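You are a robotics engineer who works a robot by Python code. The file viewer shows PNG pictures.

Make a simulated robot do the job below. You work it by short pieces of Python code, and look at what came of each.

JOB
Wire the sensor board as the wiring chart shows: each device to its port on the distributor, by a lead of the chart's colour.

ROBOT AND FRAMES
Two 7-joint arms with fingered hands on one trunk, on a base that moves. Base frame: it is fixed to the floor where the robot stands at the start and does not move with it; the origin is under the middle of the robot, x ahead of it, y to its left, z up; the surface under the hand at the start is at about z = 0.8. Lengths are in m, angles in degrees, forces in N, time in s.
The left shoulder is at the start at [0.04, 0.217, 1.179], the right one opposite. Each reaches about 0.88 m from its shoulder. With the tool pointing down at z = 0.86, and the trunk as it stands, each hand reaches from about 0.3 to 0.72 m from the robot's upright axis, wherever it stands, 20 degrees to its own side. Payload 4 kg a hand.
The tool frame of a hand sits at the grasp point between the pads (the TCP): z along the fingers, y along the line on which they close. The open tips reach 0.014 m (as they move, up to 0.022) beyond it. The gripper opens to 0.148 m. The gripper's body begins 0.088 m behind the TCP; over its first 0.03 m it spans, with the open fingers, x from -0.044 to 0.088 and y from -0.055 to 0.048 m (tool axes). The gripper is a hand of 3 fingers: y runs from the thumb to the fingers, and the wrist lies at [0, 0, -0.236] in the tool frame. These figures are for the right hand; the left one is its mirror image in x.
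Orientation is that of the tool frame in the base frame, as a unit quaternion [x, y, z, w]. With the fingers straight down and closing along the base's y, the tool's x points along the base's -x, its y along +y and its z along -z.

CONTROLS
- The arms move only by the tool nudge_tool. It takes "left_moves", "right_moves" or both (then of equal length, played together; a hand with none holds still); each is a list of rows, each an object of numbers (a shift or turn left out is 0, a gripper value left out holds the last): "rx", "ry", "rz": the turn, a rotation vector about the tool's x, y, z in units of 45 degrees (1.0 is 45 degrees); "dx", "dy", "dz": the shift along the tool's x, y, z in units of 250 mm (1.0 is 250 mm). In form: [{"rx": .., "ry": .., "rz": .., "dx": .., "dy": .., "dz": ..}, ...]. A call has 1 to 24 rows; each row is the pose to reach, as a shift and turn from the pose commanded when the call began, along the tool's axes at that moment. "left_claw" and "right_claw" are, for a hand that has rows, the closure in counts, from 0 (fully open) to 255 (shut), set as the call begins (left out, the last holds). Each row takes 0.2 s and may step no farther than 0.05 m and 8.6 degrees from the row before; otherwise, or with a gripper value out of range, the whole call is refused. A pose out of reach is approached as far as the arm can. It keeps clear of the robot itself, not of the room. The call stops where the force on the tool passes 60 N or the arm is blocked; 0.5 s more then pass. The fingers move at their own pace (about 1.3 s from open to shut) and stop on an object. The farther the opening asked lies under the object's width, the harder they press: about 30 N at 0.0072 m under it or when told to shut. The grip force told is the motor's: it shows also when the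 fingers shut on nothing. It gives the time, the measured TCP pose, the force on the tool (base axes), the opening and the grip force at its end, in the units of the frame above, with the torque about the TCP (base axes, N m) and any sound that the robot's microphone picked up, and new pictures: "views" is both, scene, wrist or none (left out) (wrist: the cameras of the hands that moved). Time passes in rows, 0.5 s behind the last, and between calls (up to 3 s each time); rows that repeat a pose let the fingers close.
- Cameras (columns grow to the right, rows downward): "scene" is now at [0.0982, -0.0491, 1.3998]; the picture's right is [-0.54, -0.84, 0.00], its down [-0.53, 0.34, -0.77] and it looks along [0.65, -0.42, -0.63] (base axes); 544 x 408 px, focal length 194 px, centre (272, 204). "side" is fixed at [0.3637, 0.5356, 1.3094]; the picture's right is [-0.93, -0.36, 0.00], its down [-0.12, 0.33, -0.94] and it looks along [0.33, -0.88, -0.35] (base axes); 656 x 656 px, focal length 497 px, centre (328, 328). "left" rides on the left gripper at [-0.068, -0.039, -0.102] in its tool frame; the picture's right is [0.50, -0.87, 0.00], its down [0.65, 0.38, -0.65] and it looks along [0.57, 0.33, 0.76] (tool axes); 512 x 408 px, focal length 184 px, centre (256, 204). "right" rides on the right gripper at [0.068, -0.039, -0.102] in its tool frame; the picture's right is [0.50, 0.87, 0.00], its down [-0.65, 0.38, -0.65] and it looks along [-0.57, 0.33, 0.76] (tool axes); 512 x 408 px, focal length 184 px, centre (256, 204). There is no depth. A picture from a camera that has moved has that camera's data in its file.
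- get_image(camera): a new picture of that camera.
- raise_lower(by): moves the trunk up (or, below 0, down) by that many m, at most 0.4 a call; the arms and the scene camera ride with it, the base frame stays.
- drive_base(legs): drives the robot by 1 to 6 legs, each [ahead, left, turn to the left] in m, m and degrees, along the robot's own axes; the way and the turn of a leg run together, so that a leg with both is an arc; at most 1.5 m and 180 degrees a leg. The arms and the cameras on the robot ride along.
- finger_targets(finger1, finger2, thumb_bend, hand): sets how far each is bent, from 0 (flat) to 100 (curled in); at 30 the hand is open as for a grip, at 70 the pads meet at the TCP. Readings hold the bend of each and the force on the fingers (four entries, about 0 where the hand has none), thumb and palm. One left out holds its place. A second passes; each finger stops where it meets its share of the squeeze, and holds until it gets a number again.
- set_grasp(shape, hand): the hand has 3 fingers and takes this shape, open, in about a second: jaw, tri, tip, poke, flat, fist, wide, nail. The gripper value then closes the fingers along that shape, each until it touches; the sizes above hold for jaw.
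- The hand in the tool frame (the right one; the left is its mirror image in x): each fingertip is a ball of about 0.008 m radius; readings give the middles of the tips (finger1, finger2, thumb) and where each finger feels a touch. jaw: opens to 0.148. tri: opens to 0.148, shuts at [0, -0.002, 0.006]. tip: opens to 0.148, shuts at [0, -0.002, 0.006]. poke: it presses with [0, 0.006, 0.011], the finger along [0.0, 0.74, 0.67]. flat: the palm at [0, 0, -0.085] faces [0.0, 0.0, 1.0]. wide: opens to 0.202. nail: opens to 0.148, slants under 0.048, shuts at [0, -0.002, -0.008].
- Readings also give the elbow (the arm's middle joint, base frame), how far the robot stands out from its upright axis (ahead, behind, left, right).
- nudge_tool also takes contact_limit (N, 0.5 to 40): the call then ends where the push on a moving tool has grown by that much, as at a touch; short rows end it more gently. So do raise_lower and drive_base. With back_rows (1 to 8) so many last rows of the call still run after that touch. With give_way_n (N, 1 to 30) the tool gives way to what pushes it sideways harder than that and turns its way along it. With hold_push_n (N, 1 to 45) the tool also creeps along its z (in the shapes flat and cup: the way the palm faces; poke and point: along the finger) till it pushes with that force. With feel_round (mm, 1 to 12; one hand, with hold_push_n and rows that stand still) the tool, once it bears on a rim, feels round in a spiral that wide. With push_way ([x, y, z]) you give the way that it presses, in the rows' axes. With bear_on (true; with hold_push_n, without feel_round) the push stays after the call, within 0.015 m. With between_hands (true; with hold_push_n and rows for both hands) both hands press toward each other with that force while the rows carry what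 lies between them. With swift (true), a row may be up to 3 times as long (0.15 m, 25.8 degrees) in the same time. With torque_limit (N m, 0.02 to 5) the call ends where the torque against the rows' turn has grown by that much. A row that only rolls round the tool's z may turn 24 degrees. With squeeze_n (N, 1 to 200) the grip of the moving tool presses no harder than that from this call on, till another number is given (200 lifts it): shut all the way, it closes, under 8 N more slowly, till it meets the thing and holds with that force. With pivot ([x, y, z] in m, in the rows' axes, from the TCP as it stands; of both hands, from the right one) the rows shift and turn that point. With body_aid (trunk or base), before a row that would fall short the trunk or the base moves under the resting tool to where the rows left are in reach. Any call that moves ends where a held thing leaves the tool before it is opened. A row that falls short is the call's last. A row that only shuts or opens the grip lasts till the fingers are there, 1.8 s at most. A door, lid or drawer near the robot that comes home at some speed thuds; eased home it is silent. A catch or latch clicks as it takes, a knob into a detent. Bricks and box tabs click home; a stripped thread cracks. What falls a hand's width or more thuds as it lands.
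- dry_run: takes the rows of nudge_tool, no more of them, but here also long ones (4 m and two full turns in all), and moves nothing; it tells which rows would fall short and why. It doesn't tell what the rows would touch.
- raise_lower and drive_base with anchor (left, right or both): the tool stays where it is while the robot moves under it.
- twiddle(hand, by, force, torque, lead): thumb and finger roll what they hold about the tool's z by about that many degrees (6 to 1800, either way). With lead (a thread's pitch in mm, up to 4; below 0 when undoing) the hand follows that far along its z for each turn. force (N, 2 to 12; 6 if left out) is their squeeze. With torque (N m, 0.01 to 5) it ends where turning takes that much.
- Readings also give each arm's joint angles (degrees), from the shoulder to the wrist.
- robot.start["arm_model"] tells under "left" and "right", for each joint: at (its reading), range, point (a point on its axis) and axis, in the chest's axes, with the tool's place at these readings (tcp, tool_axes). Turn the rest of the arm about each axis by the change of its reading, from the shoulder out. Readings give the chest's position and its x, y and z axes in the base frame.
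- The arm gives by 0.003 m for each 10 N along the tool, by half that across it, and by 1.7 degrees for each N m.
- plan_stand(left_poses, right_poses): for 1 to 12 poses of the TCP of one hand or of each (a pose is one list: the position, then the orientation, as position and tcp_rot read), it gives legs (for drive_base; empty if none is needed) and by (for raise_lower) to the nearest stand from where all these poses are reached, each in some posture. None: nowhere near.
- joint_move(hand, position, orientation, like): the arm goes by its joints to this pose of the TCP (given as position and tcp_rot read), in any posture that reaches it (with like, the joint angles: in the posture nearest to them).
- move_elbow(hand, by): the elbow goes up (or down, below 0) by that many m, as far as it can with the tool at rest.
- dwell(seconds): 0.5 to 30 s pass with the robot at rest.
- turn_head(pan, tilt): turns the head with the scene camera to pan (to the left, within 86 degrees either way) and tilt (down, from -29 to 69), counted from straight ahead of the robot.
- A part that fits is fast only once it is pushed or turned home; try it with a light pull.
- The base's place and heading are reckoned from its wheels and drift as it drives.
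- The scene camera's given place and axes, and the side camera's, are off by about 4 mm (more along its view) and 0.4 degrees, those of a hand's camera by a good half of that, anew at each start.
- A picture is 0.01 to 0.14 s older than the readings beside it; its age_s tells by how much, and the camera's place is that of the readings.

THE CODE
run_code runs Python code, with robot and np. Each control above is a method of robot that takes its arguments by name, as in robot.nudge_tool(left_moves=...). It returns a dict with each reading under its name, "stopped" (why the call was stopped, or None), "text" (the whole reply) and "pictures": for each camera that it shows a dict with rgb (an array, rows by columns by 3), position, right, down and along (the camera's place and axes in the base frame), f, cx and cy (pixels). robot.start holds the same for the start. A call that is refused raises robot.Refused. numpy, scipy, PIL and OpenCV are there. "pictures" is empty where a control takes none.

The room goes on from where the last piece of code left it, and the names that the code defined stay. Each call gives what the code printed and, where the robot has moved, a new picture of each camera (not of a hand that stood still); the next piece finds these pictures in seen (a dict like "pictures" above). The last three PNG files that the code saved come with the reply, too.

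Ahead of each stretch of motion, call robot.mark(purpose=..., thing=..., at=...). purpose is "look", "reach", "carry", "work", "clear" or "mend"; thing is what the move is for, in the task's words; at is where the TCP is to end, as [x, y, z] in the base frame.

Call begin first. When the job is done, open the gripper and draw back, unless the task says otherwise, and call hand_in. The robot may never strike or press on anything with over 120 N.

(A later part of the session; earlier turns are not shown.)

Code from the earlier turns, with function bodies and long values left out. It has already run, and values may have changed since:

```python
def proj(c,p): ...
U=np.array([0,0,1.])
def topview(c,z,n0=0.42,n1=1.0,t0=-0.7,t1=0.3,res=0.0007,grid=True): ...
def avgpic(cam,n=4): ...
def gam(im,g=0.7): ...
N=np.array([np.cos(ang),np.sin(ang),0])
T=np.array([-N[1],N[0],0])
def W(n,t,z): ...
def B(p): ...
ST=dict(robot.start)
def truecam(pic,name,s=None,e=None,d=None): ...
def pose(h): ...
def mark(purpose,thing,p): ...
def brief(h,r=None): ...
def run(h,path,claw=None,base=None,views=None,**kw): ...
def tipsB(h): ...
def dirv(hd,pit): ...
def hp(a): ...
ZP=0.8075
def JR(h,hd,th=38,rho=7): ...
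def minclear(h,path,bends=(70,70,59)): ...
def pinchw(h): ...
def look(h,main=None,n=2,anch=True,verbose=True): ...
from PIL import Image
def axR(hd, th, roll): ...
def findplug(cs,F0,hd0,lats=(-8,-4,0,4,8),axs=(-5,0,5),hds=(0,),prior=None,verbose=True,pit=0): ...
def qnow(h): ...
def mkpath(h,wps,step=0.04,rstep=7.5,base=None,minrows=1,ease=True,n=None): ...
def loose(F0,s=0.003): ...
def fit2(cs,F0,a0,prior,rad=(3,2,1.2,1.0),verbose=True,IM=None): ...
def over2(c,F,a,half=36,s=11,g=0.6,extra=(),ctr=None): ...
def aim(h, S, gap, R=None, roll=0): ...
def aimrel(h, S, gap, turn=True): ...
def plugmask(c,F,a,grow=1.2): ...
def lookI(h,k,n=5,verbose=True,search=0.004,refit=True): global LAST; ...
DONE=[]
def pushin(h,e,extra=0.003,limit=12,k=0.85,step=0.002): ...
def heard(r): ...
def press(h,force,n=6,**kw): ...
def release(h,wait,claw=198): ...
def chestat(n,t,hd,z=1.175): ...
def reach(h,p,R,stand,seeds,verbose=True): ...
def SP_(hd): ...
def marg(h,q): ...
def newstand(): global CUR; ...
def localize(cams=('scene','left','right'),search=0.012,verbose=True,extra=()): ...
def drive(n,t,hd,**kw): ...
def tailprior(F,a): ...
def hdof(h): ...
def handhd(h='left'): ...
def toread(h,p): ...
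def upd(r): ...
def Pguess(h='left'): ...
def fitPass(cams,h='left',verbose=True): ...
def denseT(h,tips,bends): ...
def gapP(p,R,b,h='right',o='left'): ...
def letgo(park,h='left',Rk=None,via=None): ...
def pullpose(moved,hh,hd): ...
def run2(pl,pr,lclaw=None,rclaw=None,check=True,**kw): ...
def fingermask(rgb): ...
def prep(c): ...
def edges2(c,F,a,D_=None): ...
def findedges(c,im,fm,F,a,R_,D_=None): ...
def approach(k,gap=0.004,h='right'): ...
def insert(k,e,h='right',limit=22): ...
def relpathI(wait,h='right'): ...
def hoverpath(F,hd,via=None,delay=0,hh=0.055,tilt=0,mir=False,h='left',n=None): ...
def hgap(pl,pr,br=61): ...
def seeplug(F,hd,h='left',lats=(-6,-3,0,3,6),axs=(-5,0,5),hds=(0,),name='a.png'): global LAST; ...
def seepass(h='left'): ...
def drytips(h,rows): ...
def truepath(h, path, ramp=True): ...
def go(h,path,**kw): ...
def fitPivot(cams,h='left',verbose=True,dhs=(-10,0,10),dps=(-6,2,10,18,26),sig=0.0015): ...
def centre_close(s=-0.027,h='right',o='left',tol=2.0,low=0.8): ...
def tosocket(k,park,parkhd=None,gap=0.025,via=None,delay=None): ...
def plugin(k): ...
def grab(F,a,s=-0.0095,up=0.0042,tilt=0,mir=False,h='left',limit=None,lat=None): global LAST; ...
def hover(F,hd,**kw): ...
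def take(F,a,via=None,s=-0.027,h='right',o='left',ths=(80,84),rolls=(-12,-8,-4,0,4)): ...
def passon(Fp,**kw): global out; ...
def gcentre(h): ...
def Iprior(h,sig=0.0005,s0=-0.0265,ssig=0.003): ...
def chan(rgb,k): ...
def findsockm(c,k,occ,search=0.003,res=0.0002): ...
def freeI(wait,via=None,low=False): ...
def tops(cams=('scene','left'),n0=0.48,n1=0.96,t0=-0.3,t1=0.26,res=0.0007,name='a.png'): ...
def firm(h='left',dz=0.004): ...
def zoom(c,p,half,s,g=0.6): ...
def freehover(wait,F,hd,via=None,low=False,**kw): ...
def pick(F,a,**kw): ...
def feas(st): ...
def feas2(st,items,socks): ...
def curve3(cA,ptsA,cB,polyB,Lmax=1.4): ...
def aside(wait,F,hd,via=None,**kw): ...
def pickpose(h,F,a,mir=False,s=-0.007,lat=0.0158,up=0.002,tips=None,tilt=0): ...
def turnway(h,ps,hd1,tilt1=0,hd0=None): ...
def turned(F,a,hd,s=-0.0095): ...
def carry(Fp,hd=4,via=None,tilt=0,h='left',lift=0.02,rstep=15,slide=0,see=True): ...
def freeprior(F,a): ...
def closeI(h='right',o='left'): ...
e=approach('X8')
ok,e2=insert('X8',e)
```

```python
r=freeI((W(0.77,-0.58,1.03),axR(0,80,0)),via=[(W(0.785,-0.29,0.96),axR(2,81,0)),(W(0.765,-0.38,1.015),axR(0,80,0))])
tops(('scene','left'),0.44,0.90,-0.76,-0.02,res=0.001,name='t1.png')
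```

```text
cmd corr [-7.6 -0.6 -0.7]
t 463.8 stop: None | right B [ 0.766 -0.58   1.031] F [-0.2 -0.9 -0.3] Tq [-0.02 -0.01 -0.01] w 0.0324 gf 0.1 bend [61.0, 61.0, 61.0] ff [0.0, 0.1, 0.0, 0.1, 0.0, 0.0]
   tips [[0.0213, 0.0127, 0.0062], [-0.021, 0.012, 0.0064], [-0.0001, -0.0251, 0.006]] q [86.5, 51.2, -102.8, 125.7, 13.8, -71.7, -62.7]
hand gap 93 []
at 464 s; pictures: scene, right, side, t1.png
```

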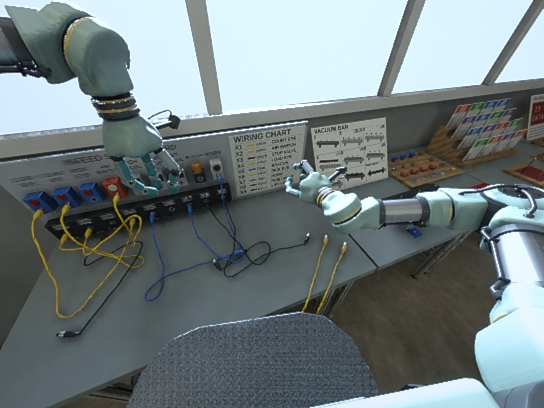

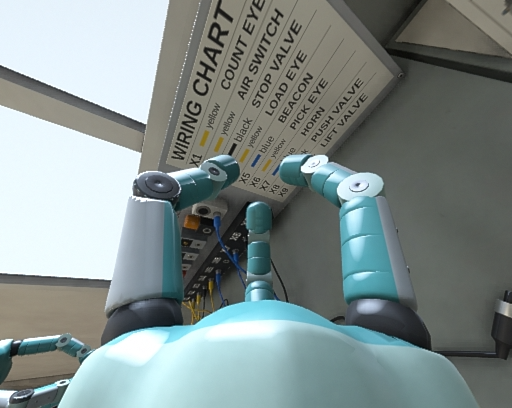

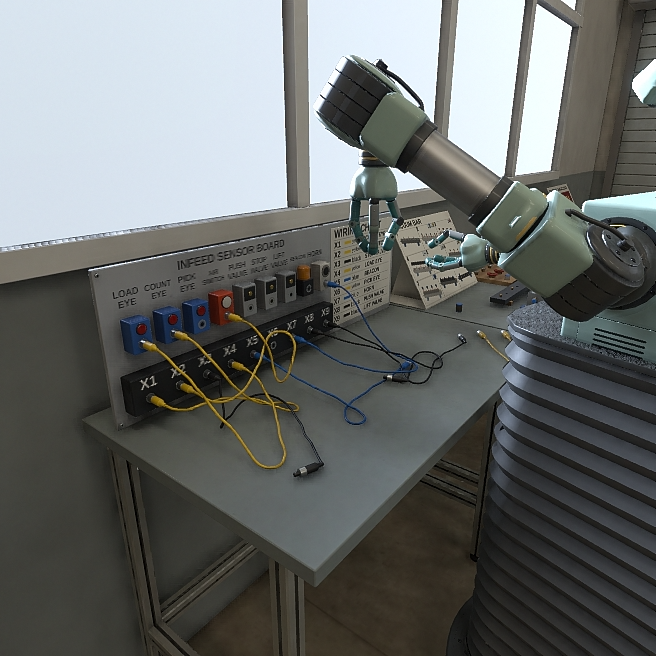

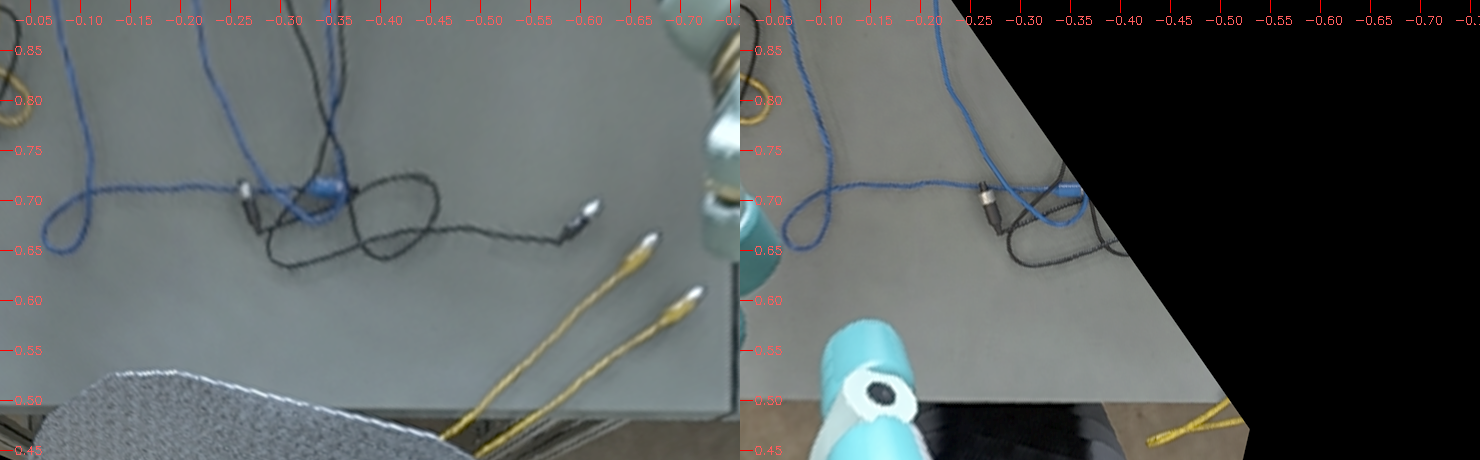

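```python
tops(('left','side'),0.60,0.82,-0.40,0.0,res=0.0005,name='t1.png')
cl=truecam(avgpic('left',6),'left')
Image.fromarray(zoom(cl,W(0.70,-0.2,0.803),75,6,0.5)).save('a.png');print(proj(cl,W(0.70,-0.2,0.803)),B(cl['position']))
```

```text
[263.569 102.081] [ 0.763 -0.262  1.221]
at 464 s; pictures: t1.png, a.png
```

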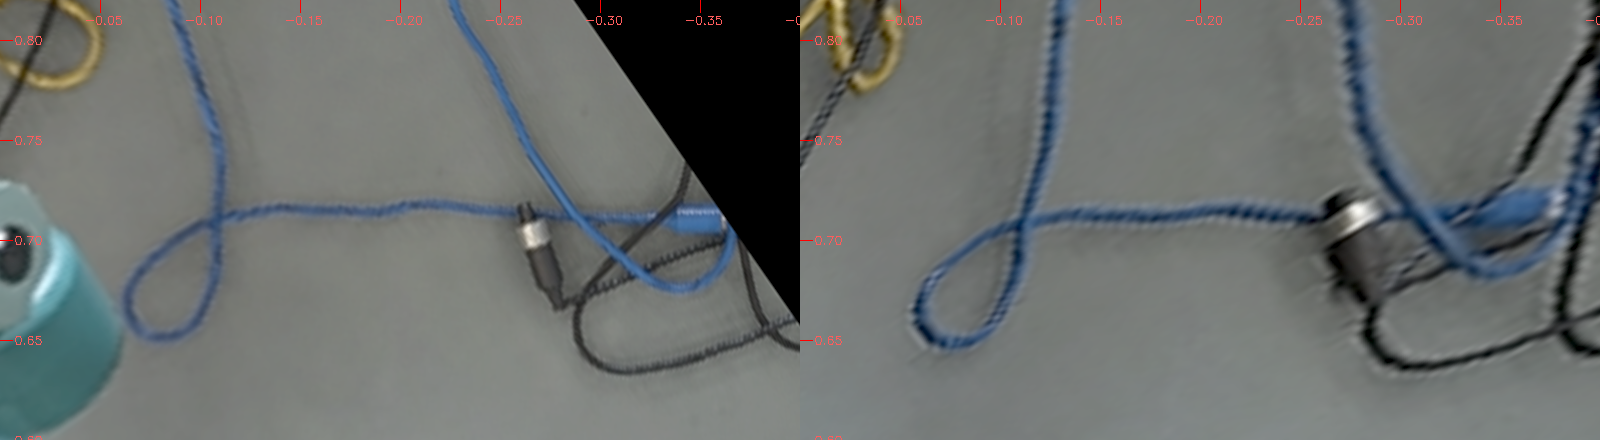

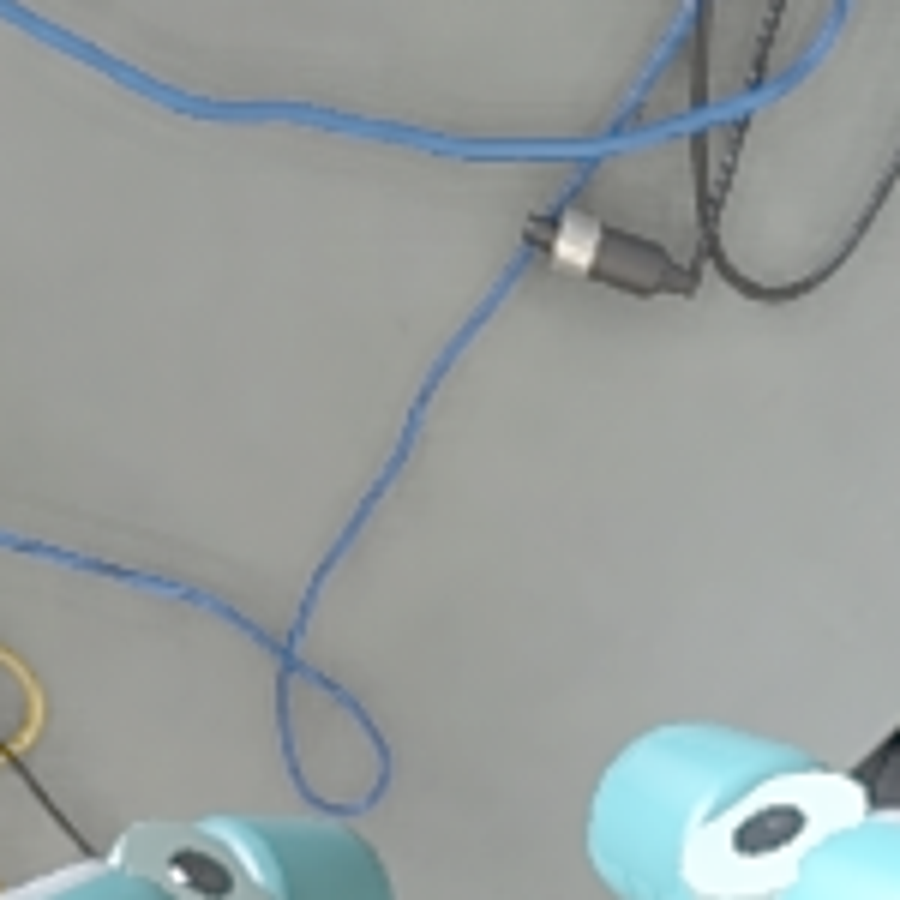

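```python
THING='blue lead for BEACON'
C0=W(0.7135,-0.215,0.8024);hdc=-82
F=C0+0.0095*dirv(hdc,0)+0.005*U
pl,pg,sw=hoverpath(F,hdc,hh=0.04);mark('reach',THING,pg)
r=hover(F,hdc,hh=0.04)
cl=look('left',anch=False,n=4)
im=Image.fromarray(gam(topview(cl,0.8024,0.67,0.76,-0.29,-0.16,0.00015),0.6));im.save('a.png')
```

```text
rows 9 hand gap 208 {'dist': 190.5, 'dev': 177.2, 'plate': 212.1, 'table': 50.4}
cmd corr [-0.8 -0.7  1.1]
t 467.0 stop: None | left B [ 0.727 -0.215  0.856] F [-0.3 -0.2 -0.2] Tq [ 0.02  0.01 -0.02] w 0.0231 gf 0.0 bend [69.0, 69.0, 57.0] ff [0.1, 0.1, 0.0, 0.0, 0.1, 0.1]
   tips [[-0.0076, 0.0045, 0.0063], [0.0085, 0.0048, 0.0065], [-0.0002, -0.0323, 0.0059]] q [104.4, 32.1, -123.1, 103.7, -104.2, 74.0, -112.1]
at 467 s; pictures: scene, left, side, a.png
```

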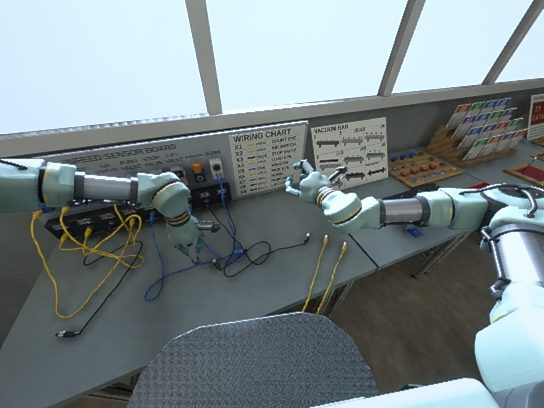

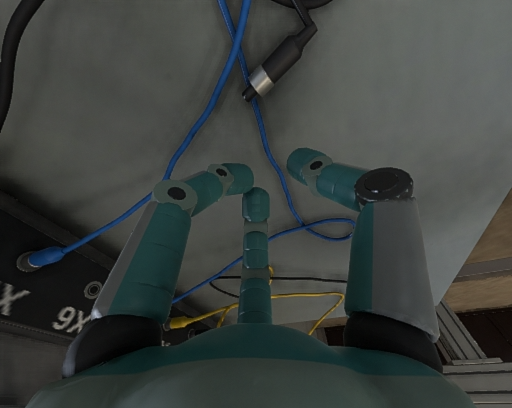

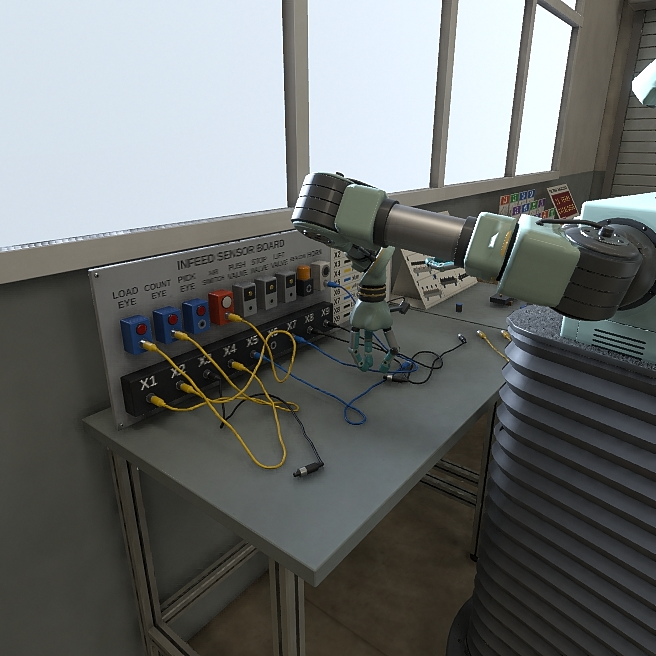

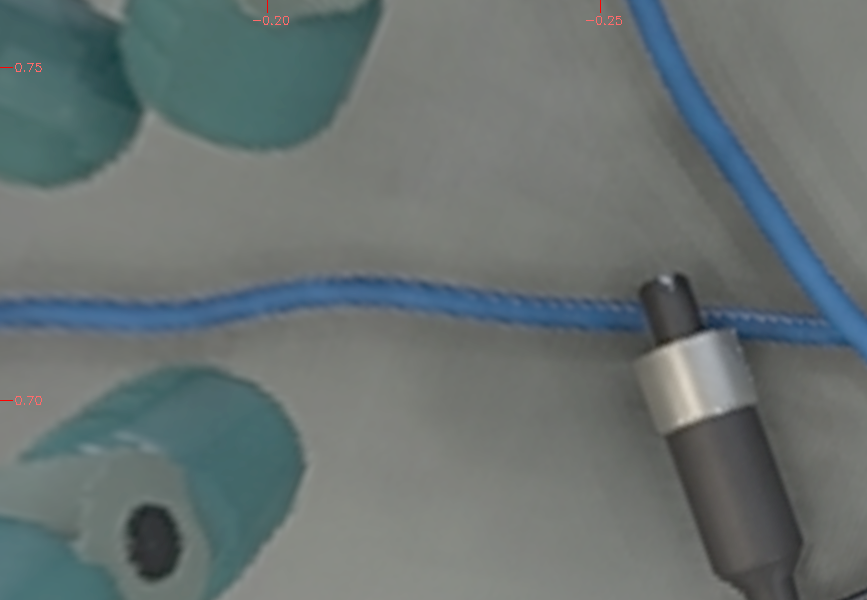

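```python
C0=W(0.7162,-0.215,0.80);a=dirv(-85,0)
pg,Rg=pickpose('left',C0,a,s=0,lat=0.012,up=0.0100);pg=toread('left',pg);mark('reach',THING,pg)
path=mkpath('left',[(pg+0.010*U,Rg),(pg,Rg,0.005)],step=0.02);p2=truepath('left',path)
path=[(np.r_[p[:2]*0.5+q[:2]*0.5,p[2]*0.3+q[2]*0.7],R) for (p,R),(q,_) in zip(path,p2)]
r=run('left',path,squeeze_n=9,contact_limit=3)
print(tipsB('left'))
if np.linalg.norm(ST['left_force'])<5:
    upd(robot.finger_targets(finger1=69.8,finger2=69.8,thumb_bend=71,hand='left'));brief('left');print(ST.get('left_touch'))
cl=look('left',anch=False,n=2);Image.fromarray(zoom(cl,pinchw('left'),45,7,0.55)).save('a.png')
```

```text
cmd corr [-0.2 -1.7  0.6]
t 469.3 stop: None | left B [ 0.723 -0.214  0.815] F [ 0.2 -0.3  1. ] Tq [0.   0.03 0.01] w 0.0231 gf 0.1 bend [69.0, 69.0, 57.0] ff [0.0, 0.0, 0.0, 0.0, 0.1, 0.0]
   tips [[-0.0076, 0.0045, 0.0063], [0.0085, 0.0048, 0.0065], [-0.0002, -0.0323, 0.0059]] q [99.8, 31.3, -124.3, 102.8, -107.6, 70.2, -111.7]
[[ 0.728 -0.221  0.809]
 [ 0.727 -0.205  0.809]
 [ 0.691 -0.217  0.809]]
t 470.6 stop: None | left B [ 0.721 -0.216  0.816] F [-2.2 -0.3  4.8] Tq [-0.01  0.11  0.01] w 0.009 gf 2.2 bend [69.0, 69.0, 67.0] ff [0.0, 0.0, 0.1, 0.0, 4.9, 0.0]
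   tips [[-0.0076, 0.0045, 0.0063], [0.0085, 0.0048, 0.0065], [-0.0003, -0.0164, 0.0075]] q [99.9, 31.3, -124.2, 102.7, -107.1, 70.4, -112.1]
[None, None, [0.0007, -0.02, 0.0176]]
Traceback (most recent call last):
  File "code206", line 9, in <module>
    cl=look('left',anch=False,n=2);Image.fromarray(zoom(cl,pinchw('left'),45,7,0.55)).save('a.png')
                                                   ~~~~^^^^^^^^^^^^^^^^^^^^^^^^^^^^^
  File "code146", line 3, in zoom
    u=proj(c,p);x0,y0=int(u[0]-half),int(u[1]-half)
                      ~~~^^^^^^^^^^^
TypeError: only length-1 arrays can be converted to Python scalars
at 471 s; pictures: scene, left, side
```

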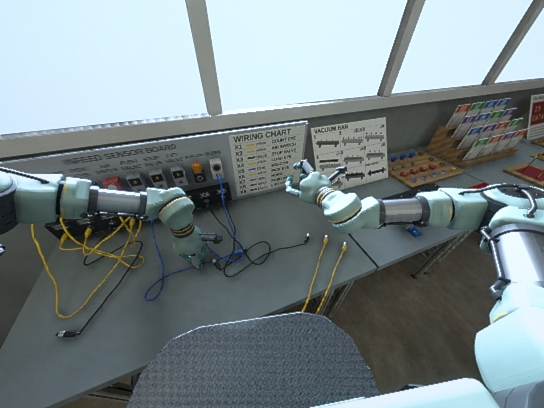

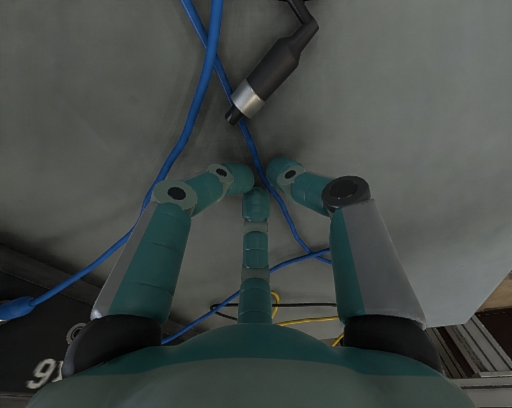

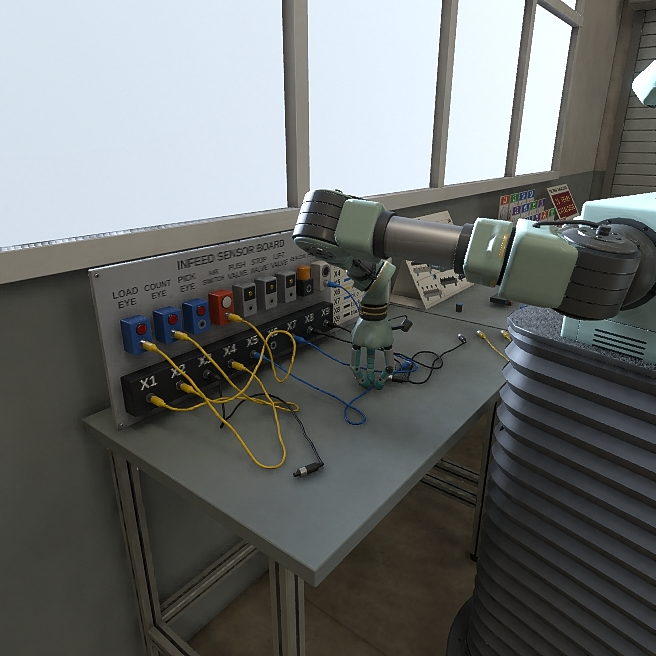

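```python
p,R=pose('left');t=np.array(ST['left_fingertips']);c=p+R@t[:2].mean(0)
R2=JR('left',-85,0,-4.5);p2=c-R2@t[:2].mean(0)+0.0002*U
print(B(R2[:,2]),B(p2+R2@t[2])-B(p+R@t[2]))
r=run('left',[(p2,R2)])
upd(robot.finger_targets(thumb_bend=71.5,hand='left'));brief('left');print(ST.get('left_touch'),tipsB('left'))
cl=look('left',anch=False,n=2);Image.fromarray(zoom(cl,pose('left')[0]-0.008*U,45,7,0.55)).save('a.png')
```

```text
[-0.078 -0.007 -0.997] [-0.     0.     0.002]
t 471.5 stop: None | left B [ 0.723 -0.216  0.817] F [-0.4  0.5  0.5] Tq [ 0.03 -0.    0.  ] w 0.0 gf 0.2 bend [69.0, 69.0, 70.0] ff [0.0, 0.0, 0.1, 0.0, 0.0, 0.0]
   tips [[-0.0091, 0.006, 0.0055], [0.0085, 0.0048, 0.0065], [-0.0003, -0.0063, 0.0048]] q [98.9, 31.3, -123.2, 98.7, -101.3, 72.0, -119.1]
t 472.5 stop: None | left B [ 0.723 -0.216  0.817] F [-0.3  0.1 -0.4] Tq [-0.02 -0.01 -0.04] w 0.0 gf 0.0 bend [69.0, 69.0, 71.0] ff [0.0, 0.0, 0.0, 0.0, 0.0, 0.0]
   tips [[-0.0092, 0.0054, 0.0059], [0.0085, 0.0048, 0.0065], [-0.0004, -0.0069, 0.0052]] q [98.9, 31.2, -123.2, 98.6, -101.4, 71.9, -119.1]
None [[ 0.729 -0.225  0.811]
 [ 0.727 -0.207  0.81 ]
 [ 0.716 -0.217  0.812]]
at 473 s; pictures: scene, left, side, a.png
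```

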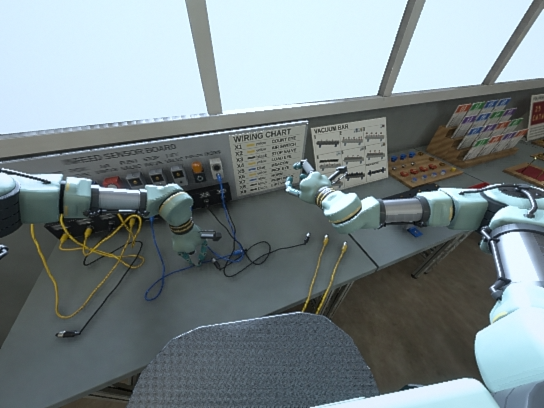

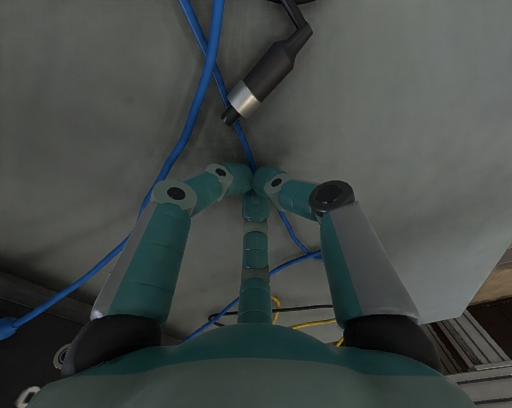

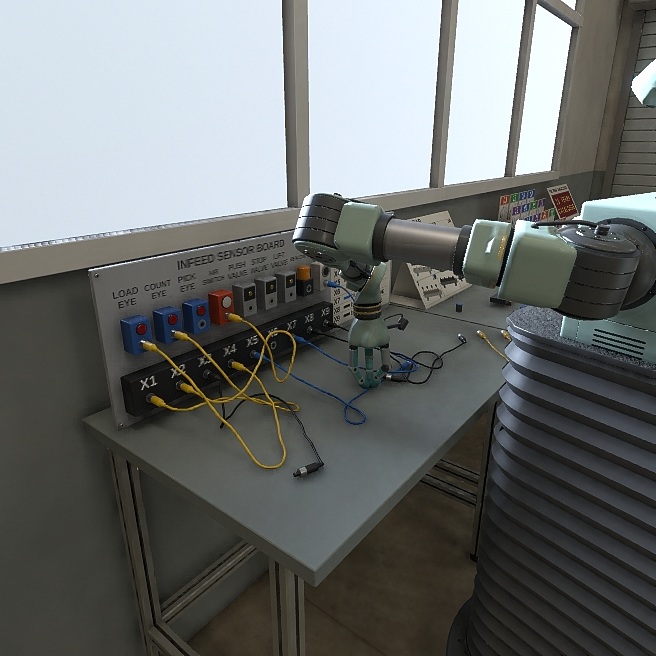

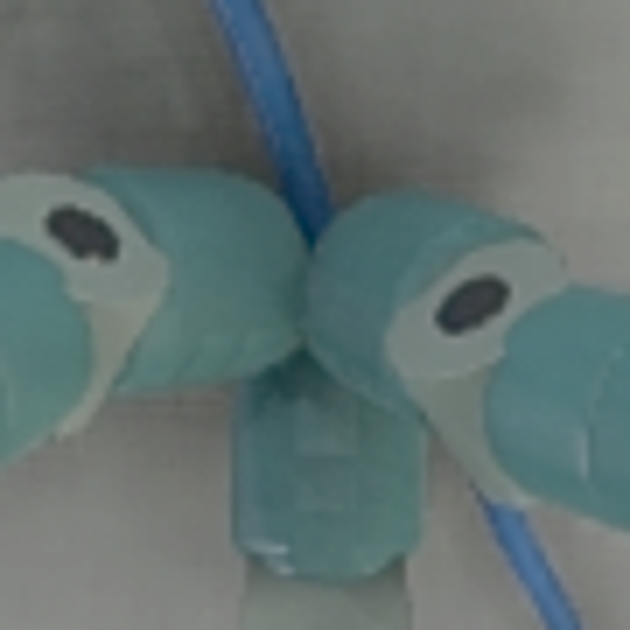

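```python
p,R=pose('left');mark('work',THING,p+0.16*T)
r=run('left',[(p-0.0008*U,JR('left',-85,0,-2.5))]*4,hold_push_n=3)
print(ST.get('left_touch'),tipsB('left'),B(np.array(ST['left_mean force'])))
```

```text
t 474.0 stop: None | left B [ 0.724 -0.216  0.816] F [1.1 0.2 4.8] Tq [-0.01 -0.04 -0.01] w 0.0 gf 2.2 bend [69.0, 69.0, 71.0] ff [4.1, 0.0, 0.0, 0.0, 0.0, 0.1]
   tips [[-0.0082, 0.0042, 0.0063], [0.0084, 0.0059, 0.0058], [-0.0004, -0.0069, 0.0052]] q [99.1, 31.4, -123.5, 100.0, -103.4, 71.0, -116.6]
[[-0.0038, 0.0062, 0.0143], None, None] [[ 0.729 -0.223  0.809]
 [ 0.729 -0.207  0.809]
 [ 0.717 -0.217  0.811]] [-0.272  0.428  2.58 ]
at 474 s; pictures: scene, side
```

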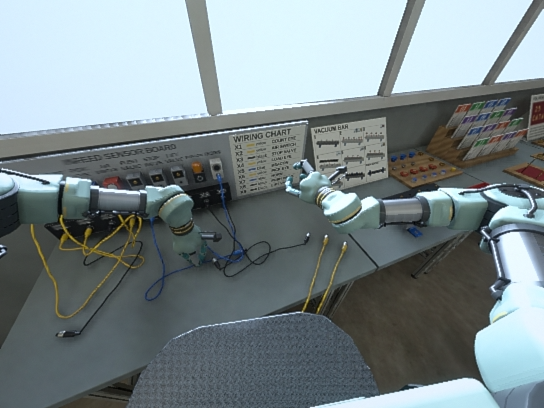

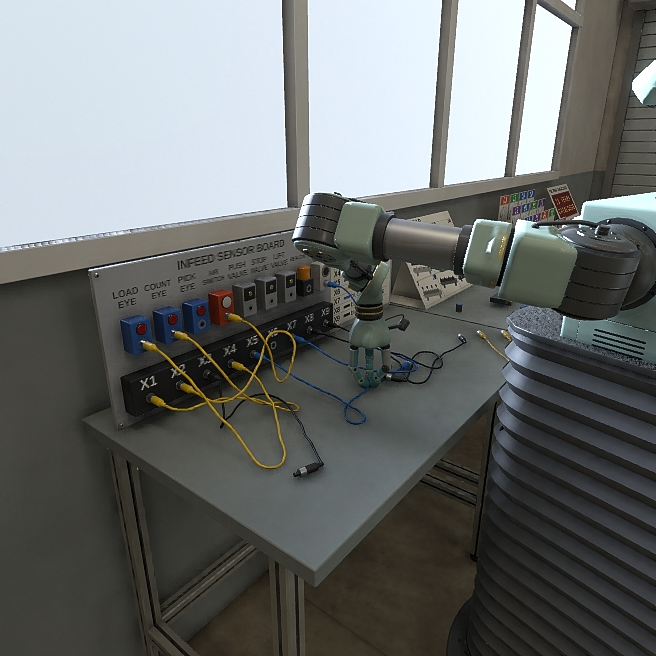

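```python
p,R=pose('left')
r=run('left',mkpath('left',[(p+0.03*T,R)],step=0.008,ease=False),hold_push_n=3)
print(ST.get('left_touch'),tipsB('left'))
tops(('scene','side'),0.60,0.82,-0.44,-0.02,res=0.0006,name='t1.png')
```

```text
t 475.6 stop: None | left B [ 0.724 -0.186  0.817] F [-1.1 -1.8  5.6] Tq [-0.04 -0.04 -0.02] w 0.0 gf 2.5 bend [69.0, 69.0, 70.0] ff [3.4, 1.5, 0.0, 0.0, 0.0, 0.0]
   tips [[-0.0083, 0.0039, 0.0057], [0.0084, 0.0056, 0.0063], [-0.0004, -0.0069, 0.0052]] q [100.0, 35.3, -124.9, 102.3, -104.5, 70.6, -118.2]
[[-0.0034, 0.0061, 0.0135], [0.0051, 0.0051, 0.0122], None] [[ 0.729 -0.194  0.811]
 [ 0.729 -0.177  0.811]
 [ 0.717 -0.187  0.812]]
at 476 s; pictures: scene, left, side, t1.png
```

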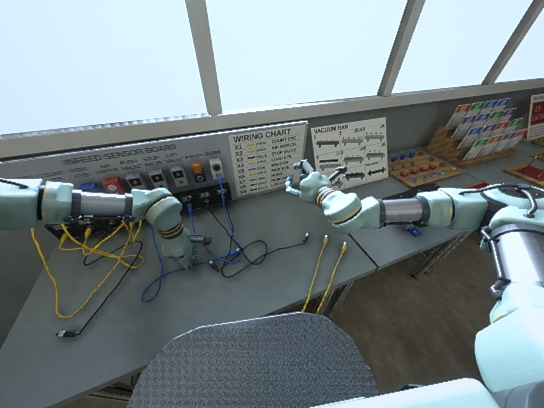

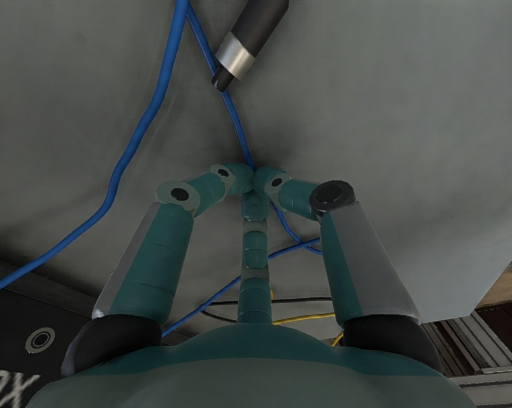

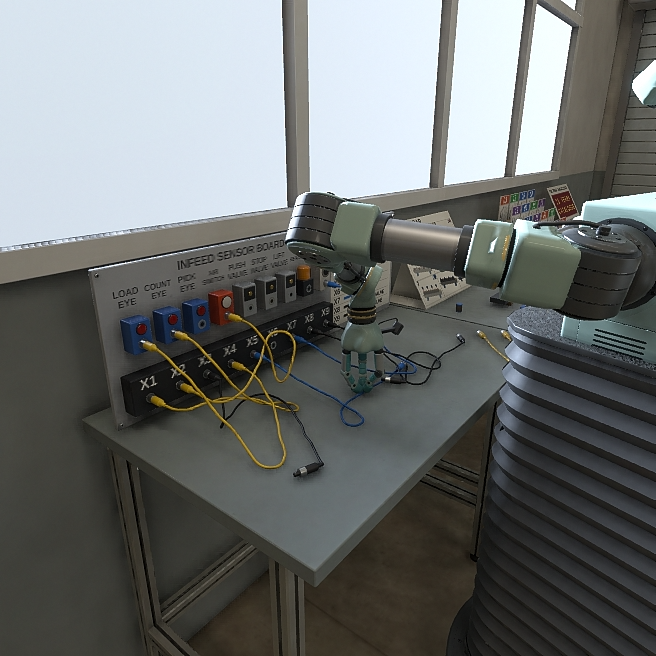

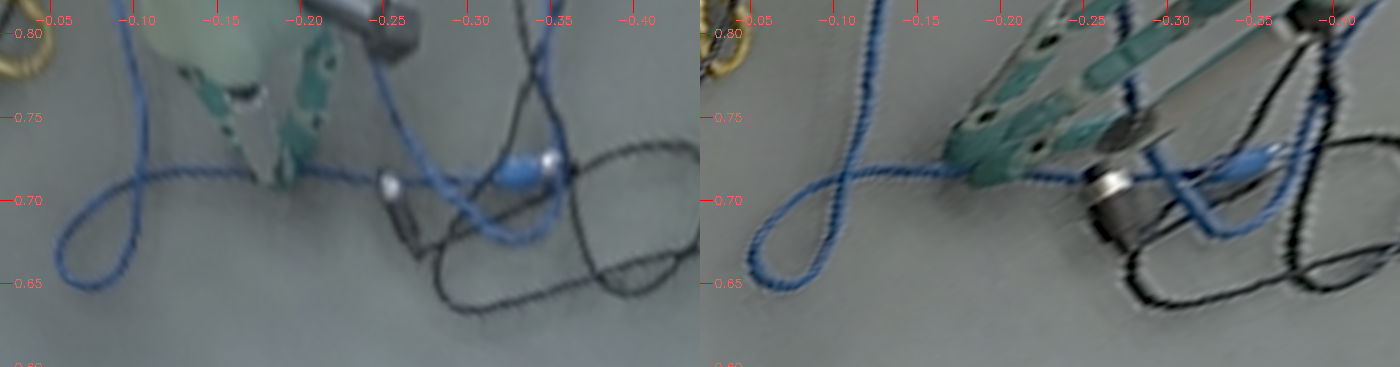

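```python
p,R=pose('left')
r=run('left',mkpath('left',[(p+0.075*T+0.002*N,R)],step=0.018,ease=False),hold_push_n=4)
print(ST.get('left_touch'),tipsB('left'))
tops(('scene','side'),0.60,0.82,-0.44,-0.02,res=0.0006,name='t1.png')
```

```text
t 477.2 stop: None | left B [ 0.726 -0.11   0.816] F [-0.3 -1.4  5.2] Tq [-0.03  0.01 -0.02] w 0.0 gf 2.7 bend [69.0, 69.0, 70.0] ff [3.4, 1.7, 0.1, 0.0, 0.0, 0.1]
   tips [[-0.0083, 0.0039, 0.0057], [0.0084, 0.0056, 0.0063], [-0.0004, -0.0069, 0.0052]] q [102.3, 45.6, -128.3, 105.3, -105.7, 70.2, -125.4]
[[-0.004, 0.0065, 0.0123], [0.004, 0.0055, 0.0122], None] [[ 0.731 -0.118  0.811]
 [ 0.731 -0.101  0.81 ]
 [ 0.719 -0.111  0.811]]
at 477 s; pictures: scene, left, side, t1.png
```

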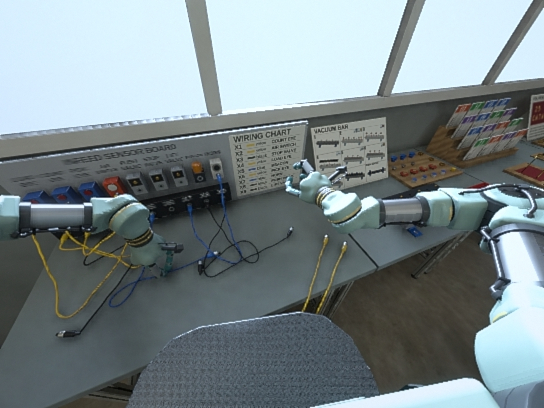

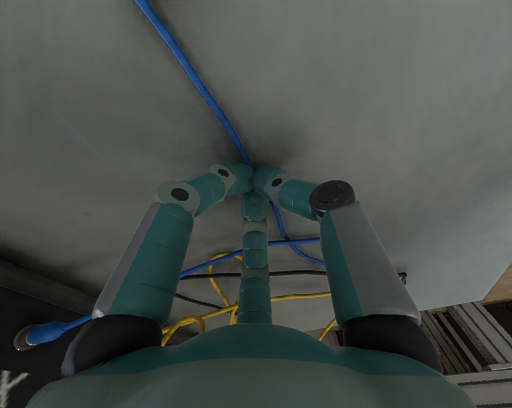

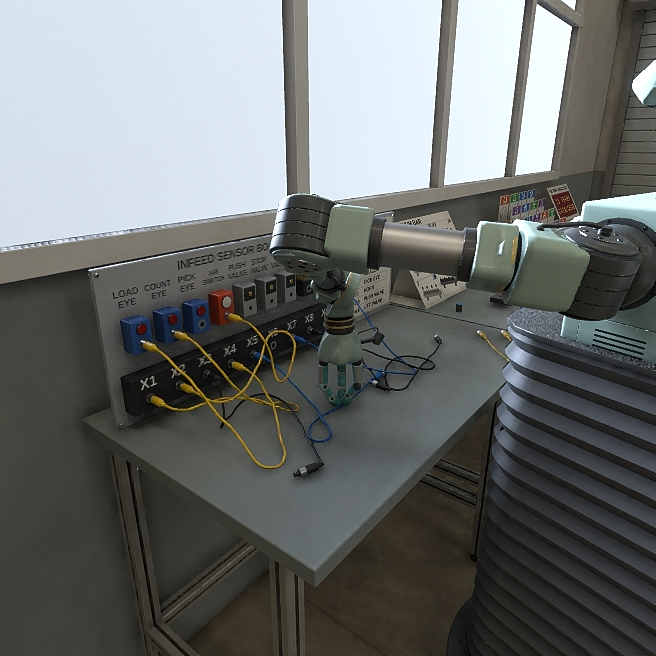

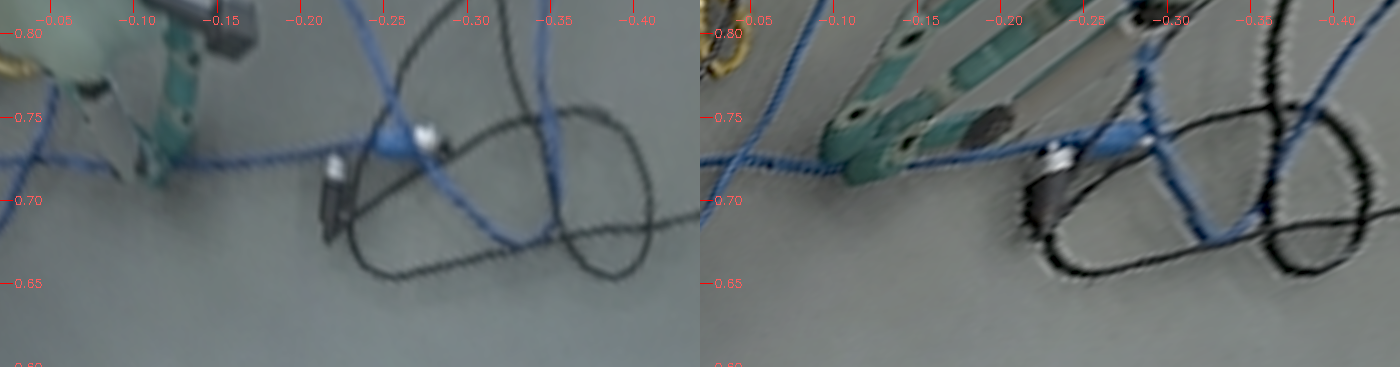

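```python
p,R=pose('left')
r=run('left',mkpath('left',[(p+0.06*T-0.004*N,R)],step=0.018,ease=False),hold_push_n=4)
print(ST.get('left_touch'),tipsB('left'))
tops(('scene','side'),0.60,0.82,-0.44,-0.02,res=0.0006,name='t1.png')
```

```text
t 478.8 stop: None | left B [ 0.723 -0.052  0.815] F [ 0.5 -1.9  4.1] Tq [-0.08  0.01  0.  ] w 0.0 gf 2.6 bend [69.0, 69.0, 70.0] ff [3.2, 1.7, 0.0, 0.0, 0.0, 0.1]
   tips [[-0.0082, 0.0051, 0.0057], [0.0084, 0.0056, 0.0063], [-0.0004, -0.0069, 0.0052]] q [104.6, 53.8, -131.2, 106.6, -106.7, 70.6, -132.3]
[[-0.0039, 0.0056, 0.013], [0.0045, 0.0066, 0.0128], None] [[ 0.729 -0.06   0.809]
 [ 0.728 -0.043  0.809]
 [ 0.716 -0.053  0.81 ]]
at 479 s; pictures: scene, left, side, t1.png
```

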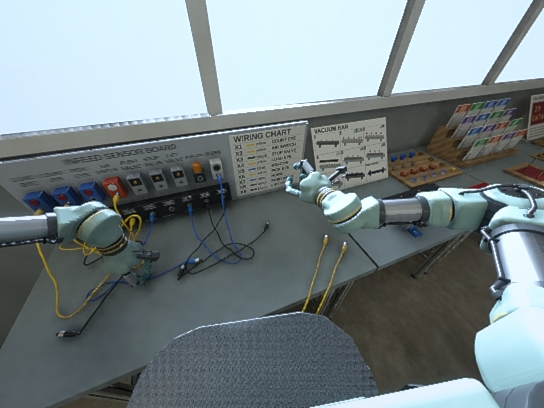

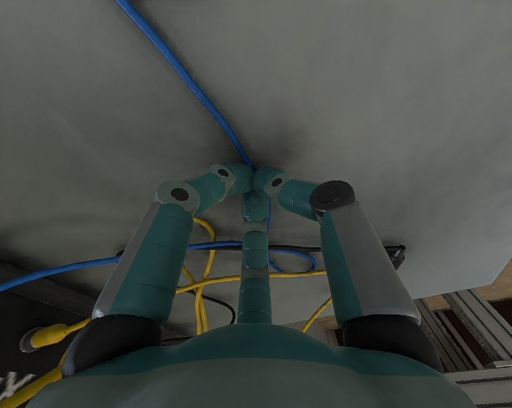

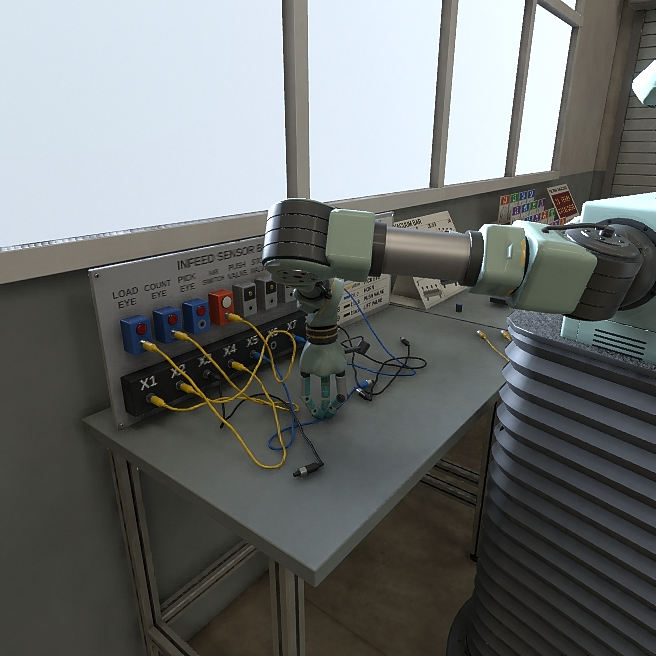

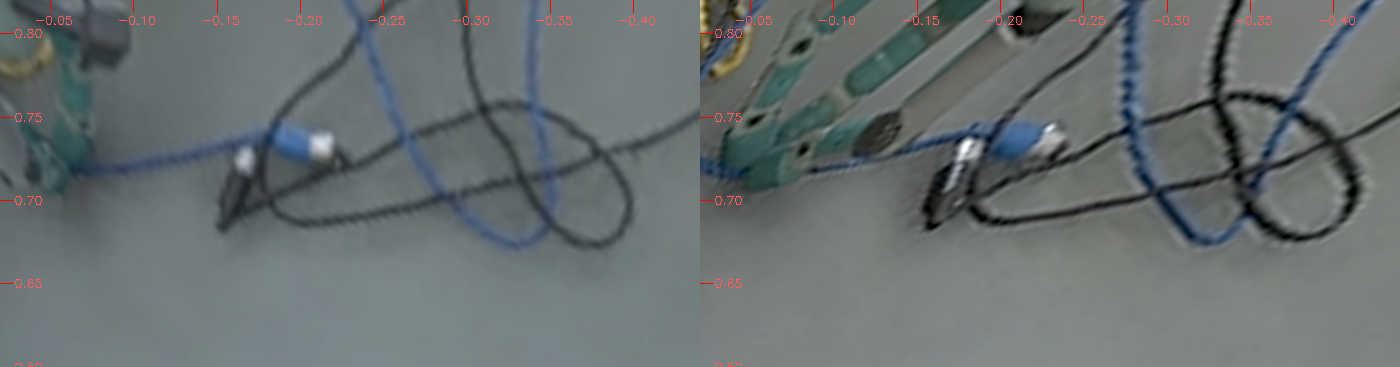

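```python
cs=truecam(avgpic('side',4),'side');cc=truecam(avgpic('scene',4),'scene')
F,a=findplug([cs,cc],W(0.73,-0.221,ZP+0.001),-105,lats=(-4,0,4),axs=(-4,0,4),prior=freeprior)
p,R=pose('left');hd=hp(a)[0]
tips0=np.array([[-0.0083,0.005,0.006],[0.0085,0.005,0.006],[0,-0.032,0.006]])
pg,Rg=pickpose('left',F*[1,1,0]+ZP*U,dirv(hd,0),s=-0.0095,lat=0.018,tips=tips0);ph=pg+0.05*U
w=[(p+0.02*U,R,0.012)]+turnway('left',[p+(ph-p)*[0.4,0.4,0.95],ph],hd)
path=mkpath('left',w,step=0.04);print(minclear('left',path),hgap(path,[pose('right')]),B(ph),hd)
mark('reach',THING,pg);r=go('left',path)
if r and not r['stopped']:
    upd(robot.finger_targets(finger1=69.8,finger2=69.8,thumb_bend=57.5,hand='left'))
    LAST=look('left',anch=False,n=4)
    b=max([fit2([LAST],F+1e-3*(dl*np.cross(U,a)+ds*a),dirv(hd,pt),freeprior,rad=(4,2),verbose=False) for dl in(-3,0,3) for ds in (-3,3) for pt in (0,8)],key=lambda t:t[2])
    F1,a1,sc_=fit2([LAST],b[0],b[1],freeprior,rad=(1.5,1.0));Image.fromarray(over2(LAST,F1,a1,60,6,0.55)).save('a.png')
```

```text
fit F [ 0.732 -0.22   0.809] hd -93.3 pit -5.8 k 0.77 score 60.5/106 sd [0.5 0.9 0.6] [1.8 1.8] prior [ 1.1 -0.1 -1.9]
{'dist': 177.6, 'dev': 166.1, 'plate': 194.2, 'table': 14.8} 227 [ 0.746 -0.211  0.866] -93.25056020706202
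cmd corr [ 2.4 -1.3  1.4]
t 479.9 stop: stopped in row 3 (left hand): the held thing left the tool; the commanded pose is now the measured one | left B [ 0.722 -0.05   0.82 ] F [ 0.1 -0.3 -0.1] Tq [ 0.01  0.   -0.02] w 0.0 gf 0.0 bend [69.0, 69.0, 70.0] ff [0.0, 0.0, 0.0, 0.0, 0.0, 0.0]
   tips [[-0.0093, 0.0047, 0.0062], [0.0091, 0.0055, 0.0074], [-0.0004, -0.0069, 0.0052]] q [104.2, 54.3, -129.7, 106.7, -107.4, 72.5, -133.0]
at 480 s; pictures: scene, left, side
```

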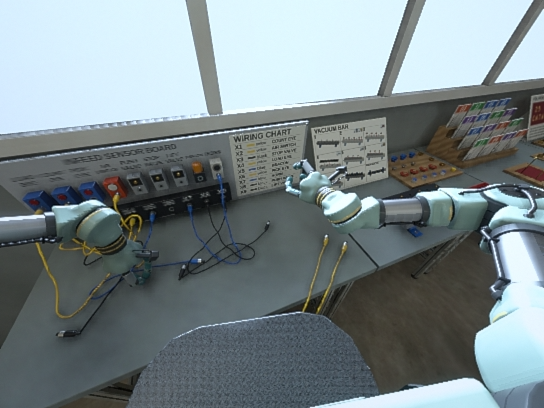

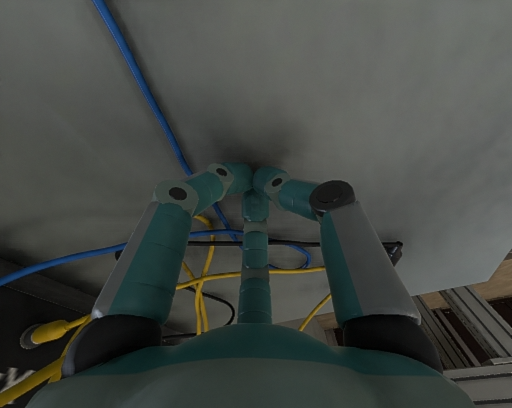

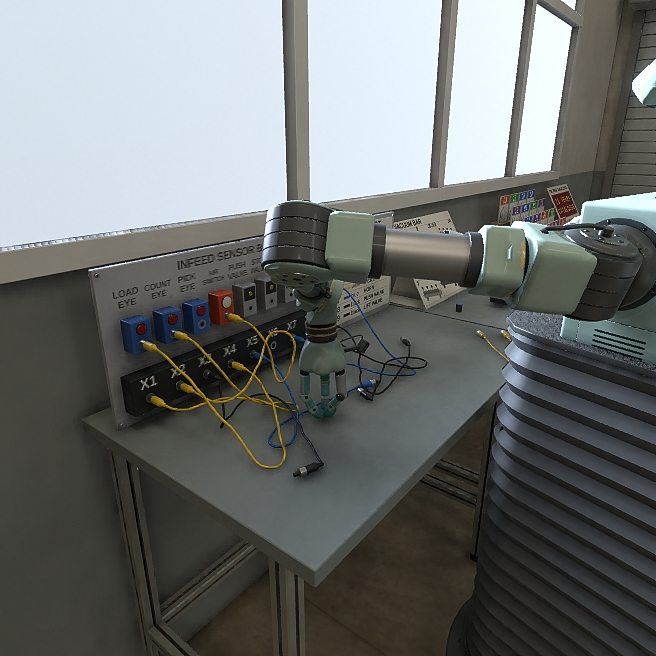

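```python
cs=truecam(avgpic('side',4),'side');cc=truecam(avgpic('scene',4),'scene')
F,a=findplug([cs,cc],W(0.735,-0.228,ZP+0.001),-100,lats=(-4,0,4),axs=(-5,0,5),prior=freeprior)
p,R=pose('left');hd=float(np.clip(hp(a)[0],-100,-85))
pg,Rg=pickpose('left',F*[1,1,0]+ZP*U,dirv(hd,0),s=-0.0095,lat=0.018,tips=tips0);ph=pg+0.05*U
w=[(p+0.018*U-0.006*T,R,0.02)]+turnway('left',[p+(ph-p)*[0.4,0.4,0.95],ph],hd)
path=mkpath('left',w,step=0.04);print(minclear('left',path),hgap(path,[pose('right')]),B(ph),hd)
mark('reach',THING,pg);r=go('left',path)
def seefree(F,hd,lats=(-3,0,3),axs=(-3,3),pts=(0,8),hds=(0,),cams=()):
    global LAST
    LAST=look('left',anch=False,n=4);C=[LAST]+list(cams);IM=[prep(c) for c in C];a=dirv(hd,0)
    b=max([fit2(C,F+1e-3*(dl*np.cross(U,a)+ds*a),dirv(hd+dh,pt),freeprior,rad=(4,2),verbose=False,IM=IM) for dl in lats for ds in axs for pt in pts for dh in hds],key=lambda t:t[2])
    F1,a1,sc_=fit2(C,b[0],b[1],freeprior,rad=(1.5,1.0),IM=IM);Image.fromarray(over2(LAST,F1,a1,60,6,0.55)).save('a.png');return F1,a1
if r and not r['stopped']:
    upd(robot.finger_targets(finger1=69.8,finger2=69.8,thumb_bend=57.5,hand='left'))
    F1,a1=seefree(F,hd,hds=(-8,4))
```

```text
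fit F [ 0.727 -0.227  0.808] hd -97.9 pit -5.3 k 0.93 score 61.1/106 sd [0.5 0.6 0.5] [1.7 1.4] prior [ 0.6 -0.   0.1]
{'dist': 179.6, 'dev': 169.6, 'plate': 199.1, 'table': 22.9} 221 [ 0.741 -0.22   0.866] -97.90946116021749
cmd corr [0.6 0.4 0.2]
t 481.9 stop: None | left B [ 0.741 -0.22   0.866] F [ 0.4 -0.4  1.3] Tq [ 0.03  0.01 -0.02] w 0.0 gf 0.0 bend [69.0, 69.0, 70.0] ff [0.0, 0.0, 0.0, 0.0, 0.0, 0.0]
   tips [[-0.0093, 0.0047, 0.0062], [0.0091, 0.0055, 0.0074], [-0.0004, -0.0069, 0.0052]] q [102.5, 32.3, -118.9, 100.1, -105.1, 78.4, -132.4]
fit F [ 725.2 -225.8  807.1] hd -97.7 pit -1.1 score 15.2/68 sd [0.6 0.7 1.6] [1.1 4.8] prior [-0.2  0.5]
at 483 s; pictures: scene, left, side, a.png
```

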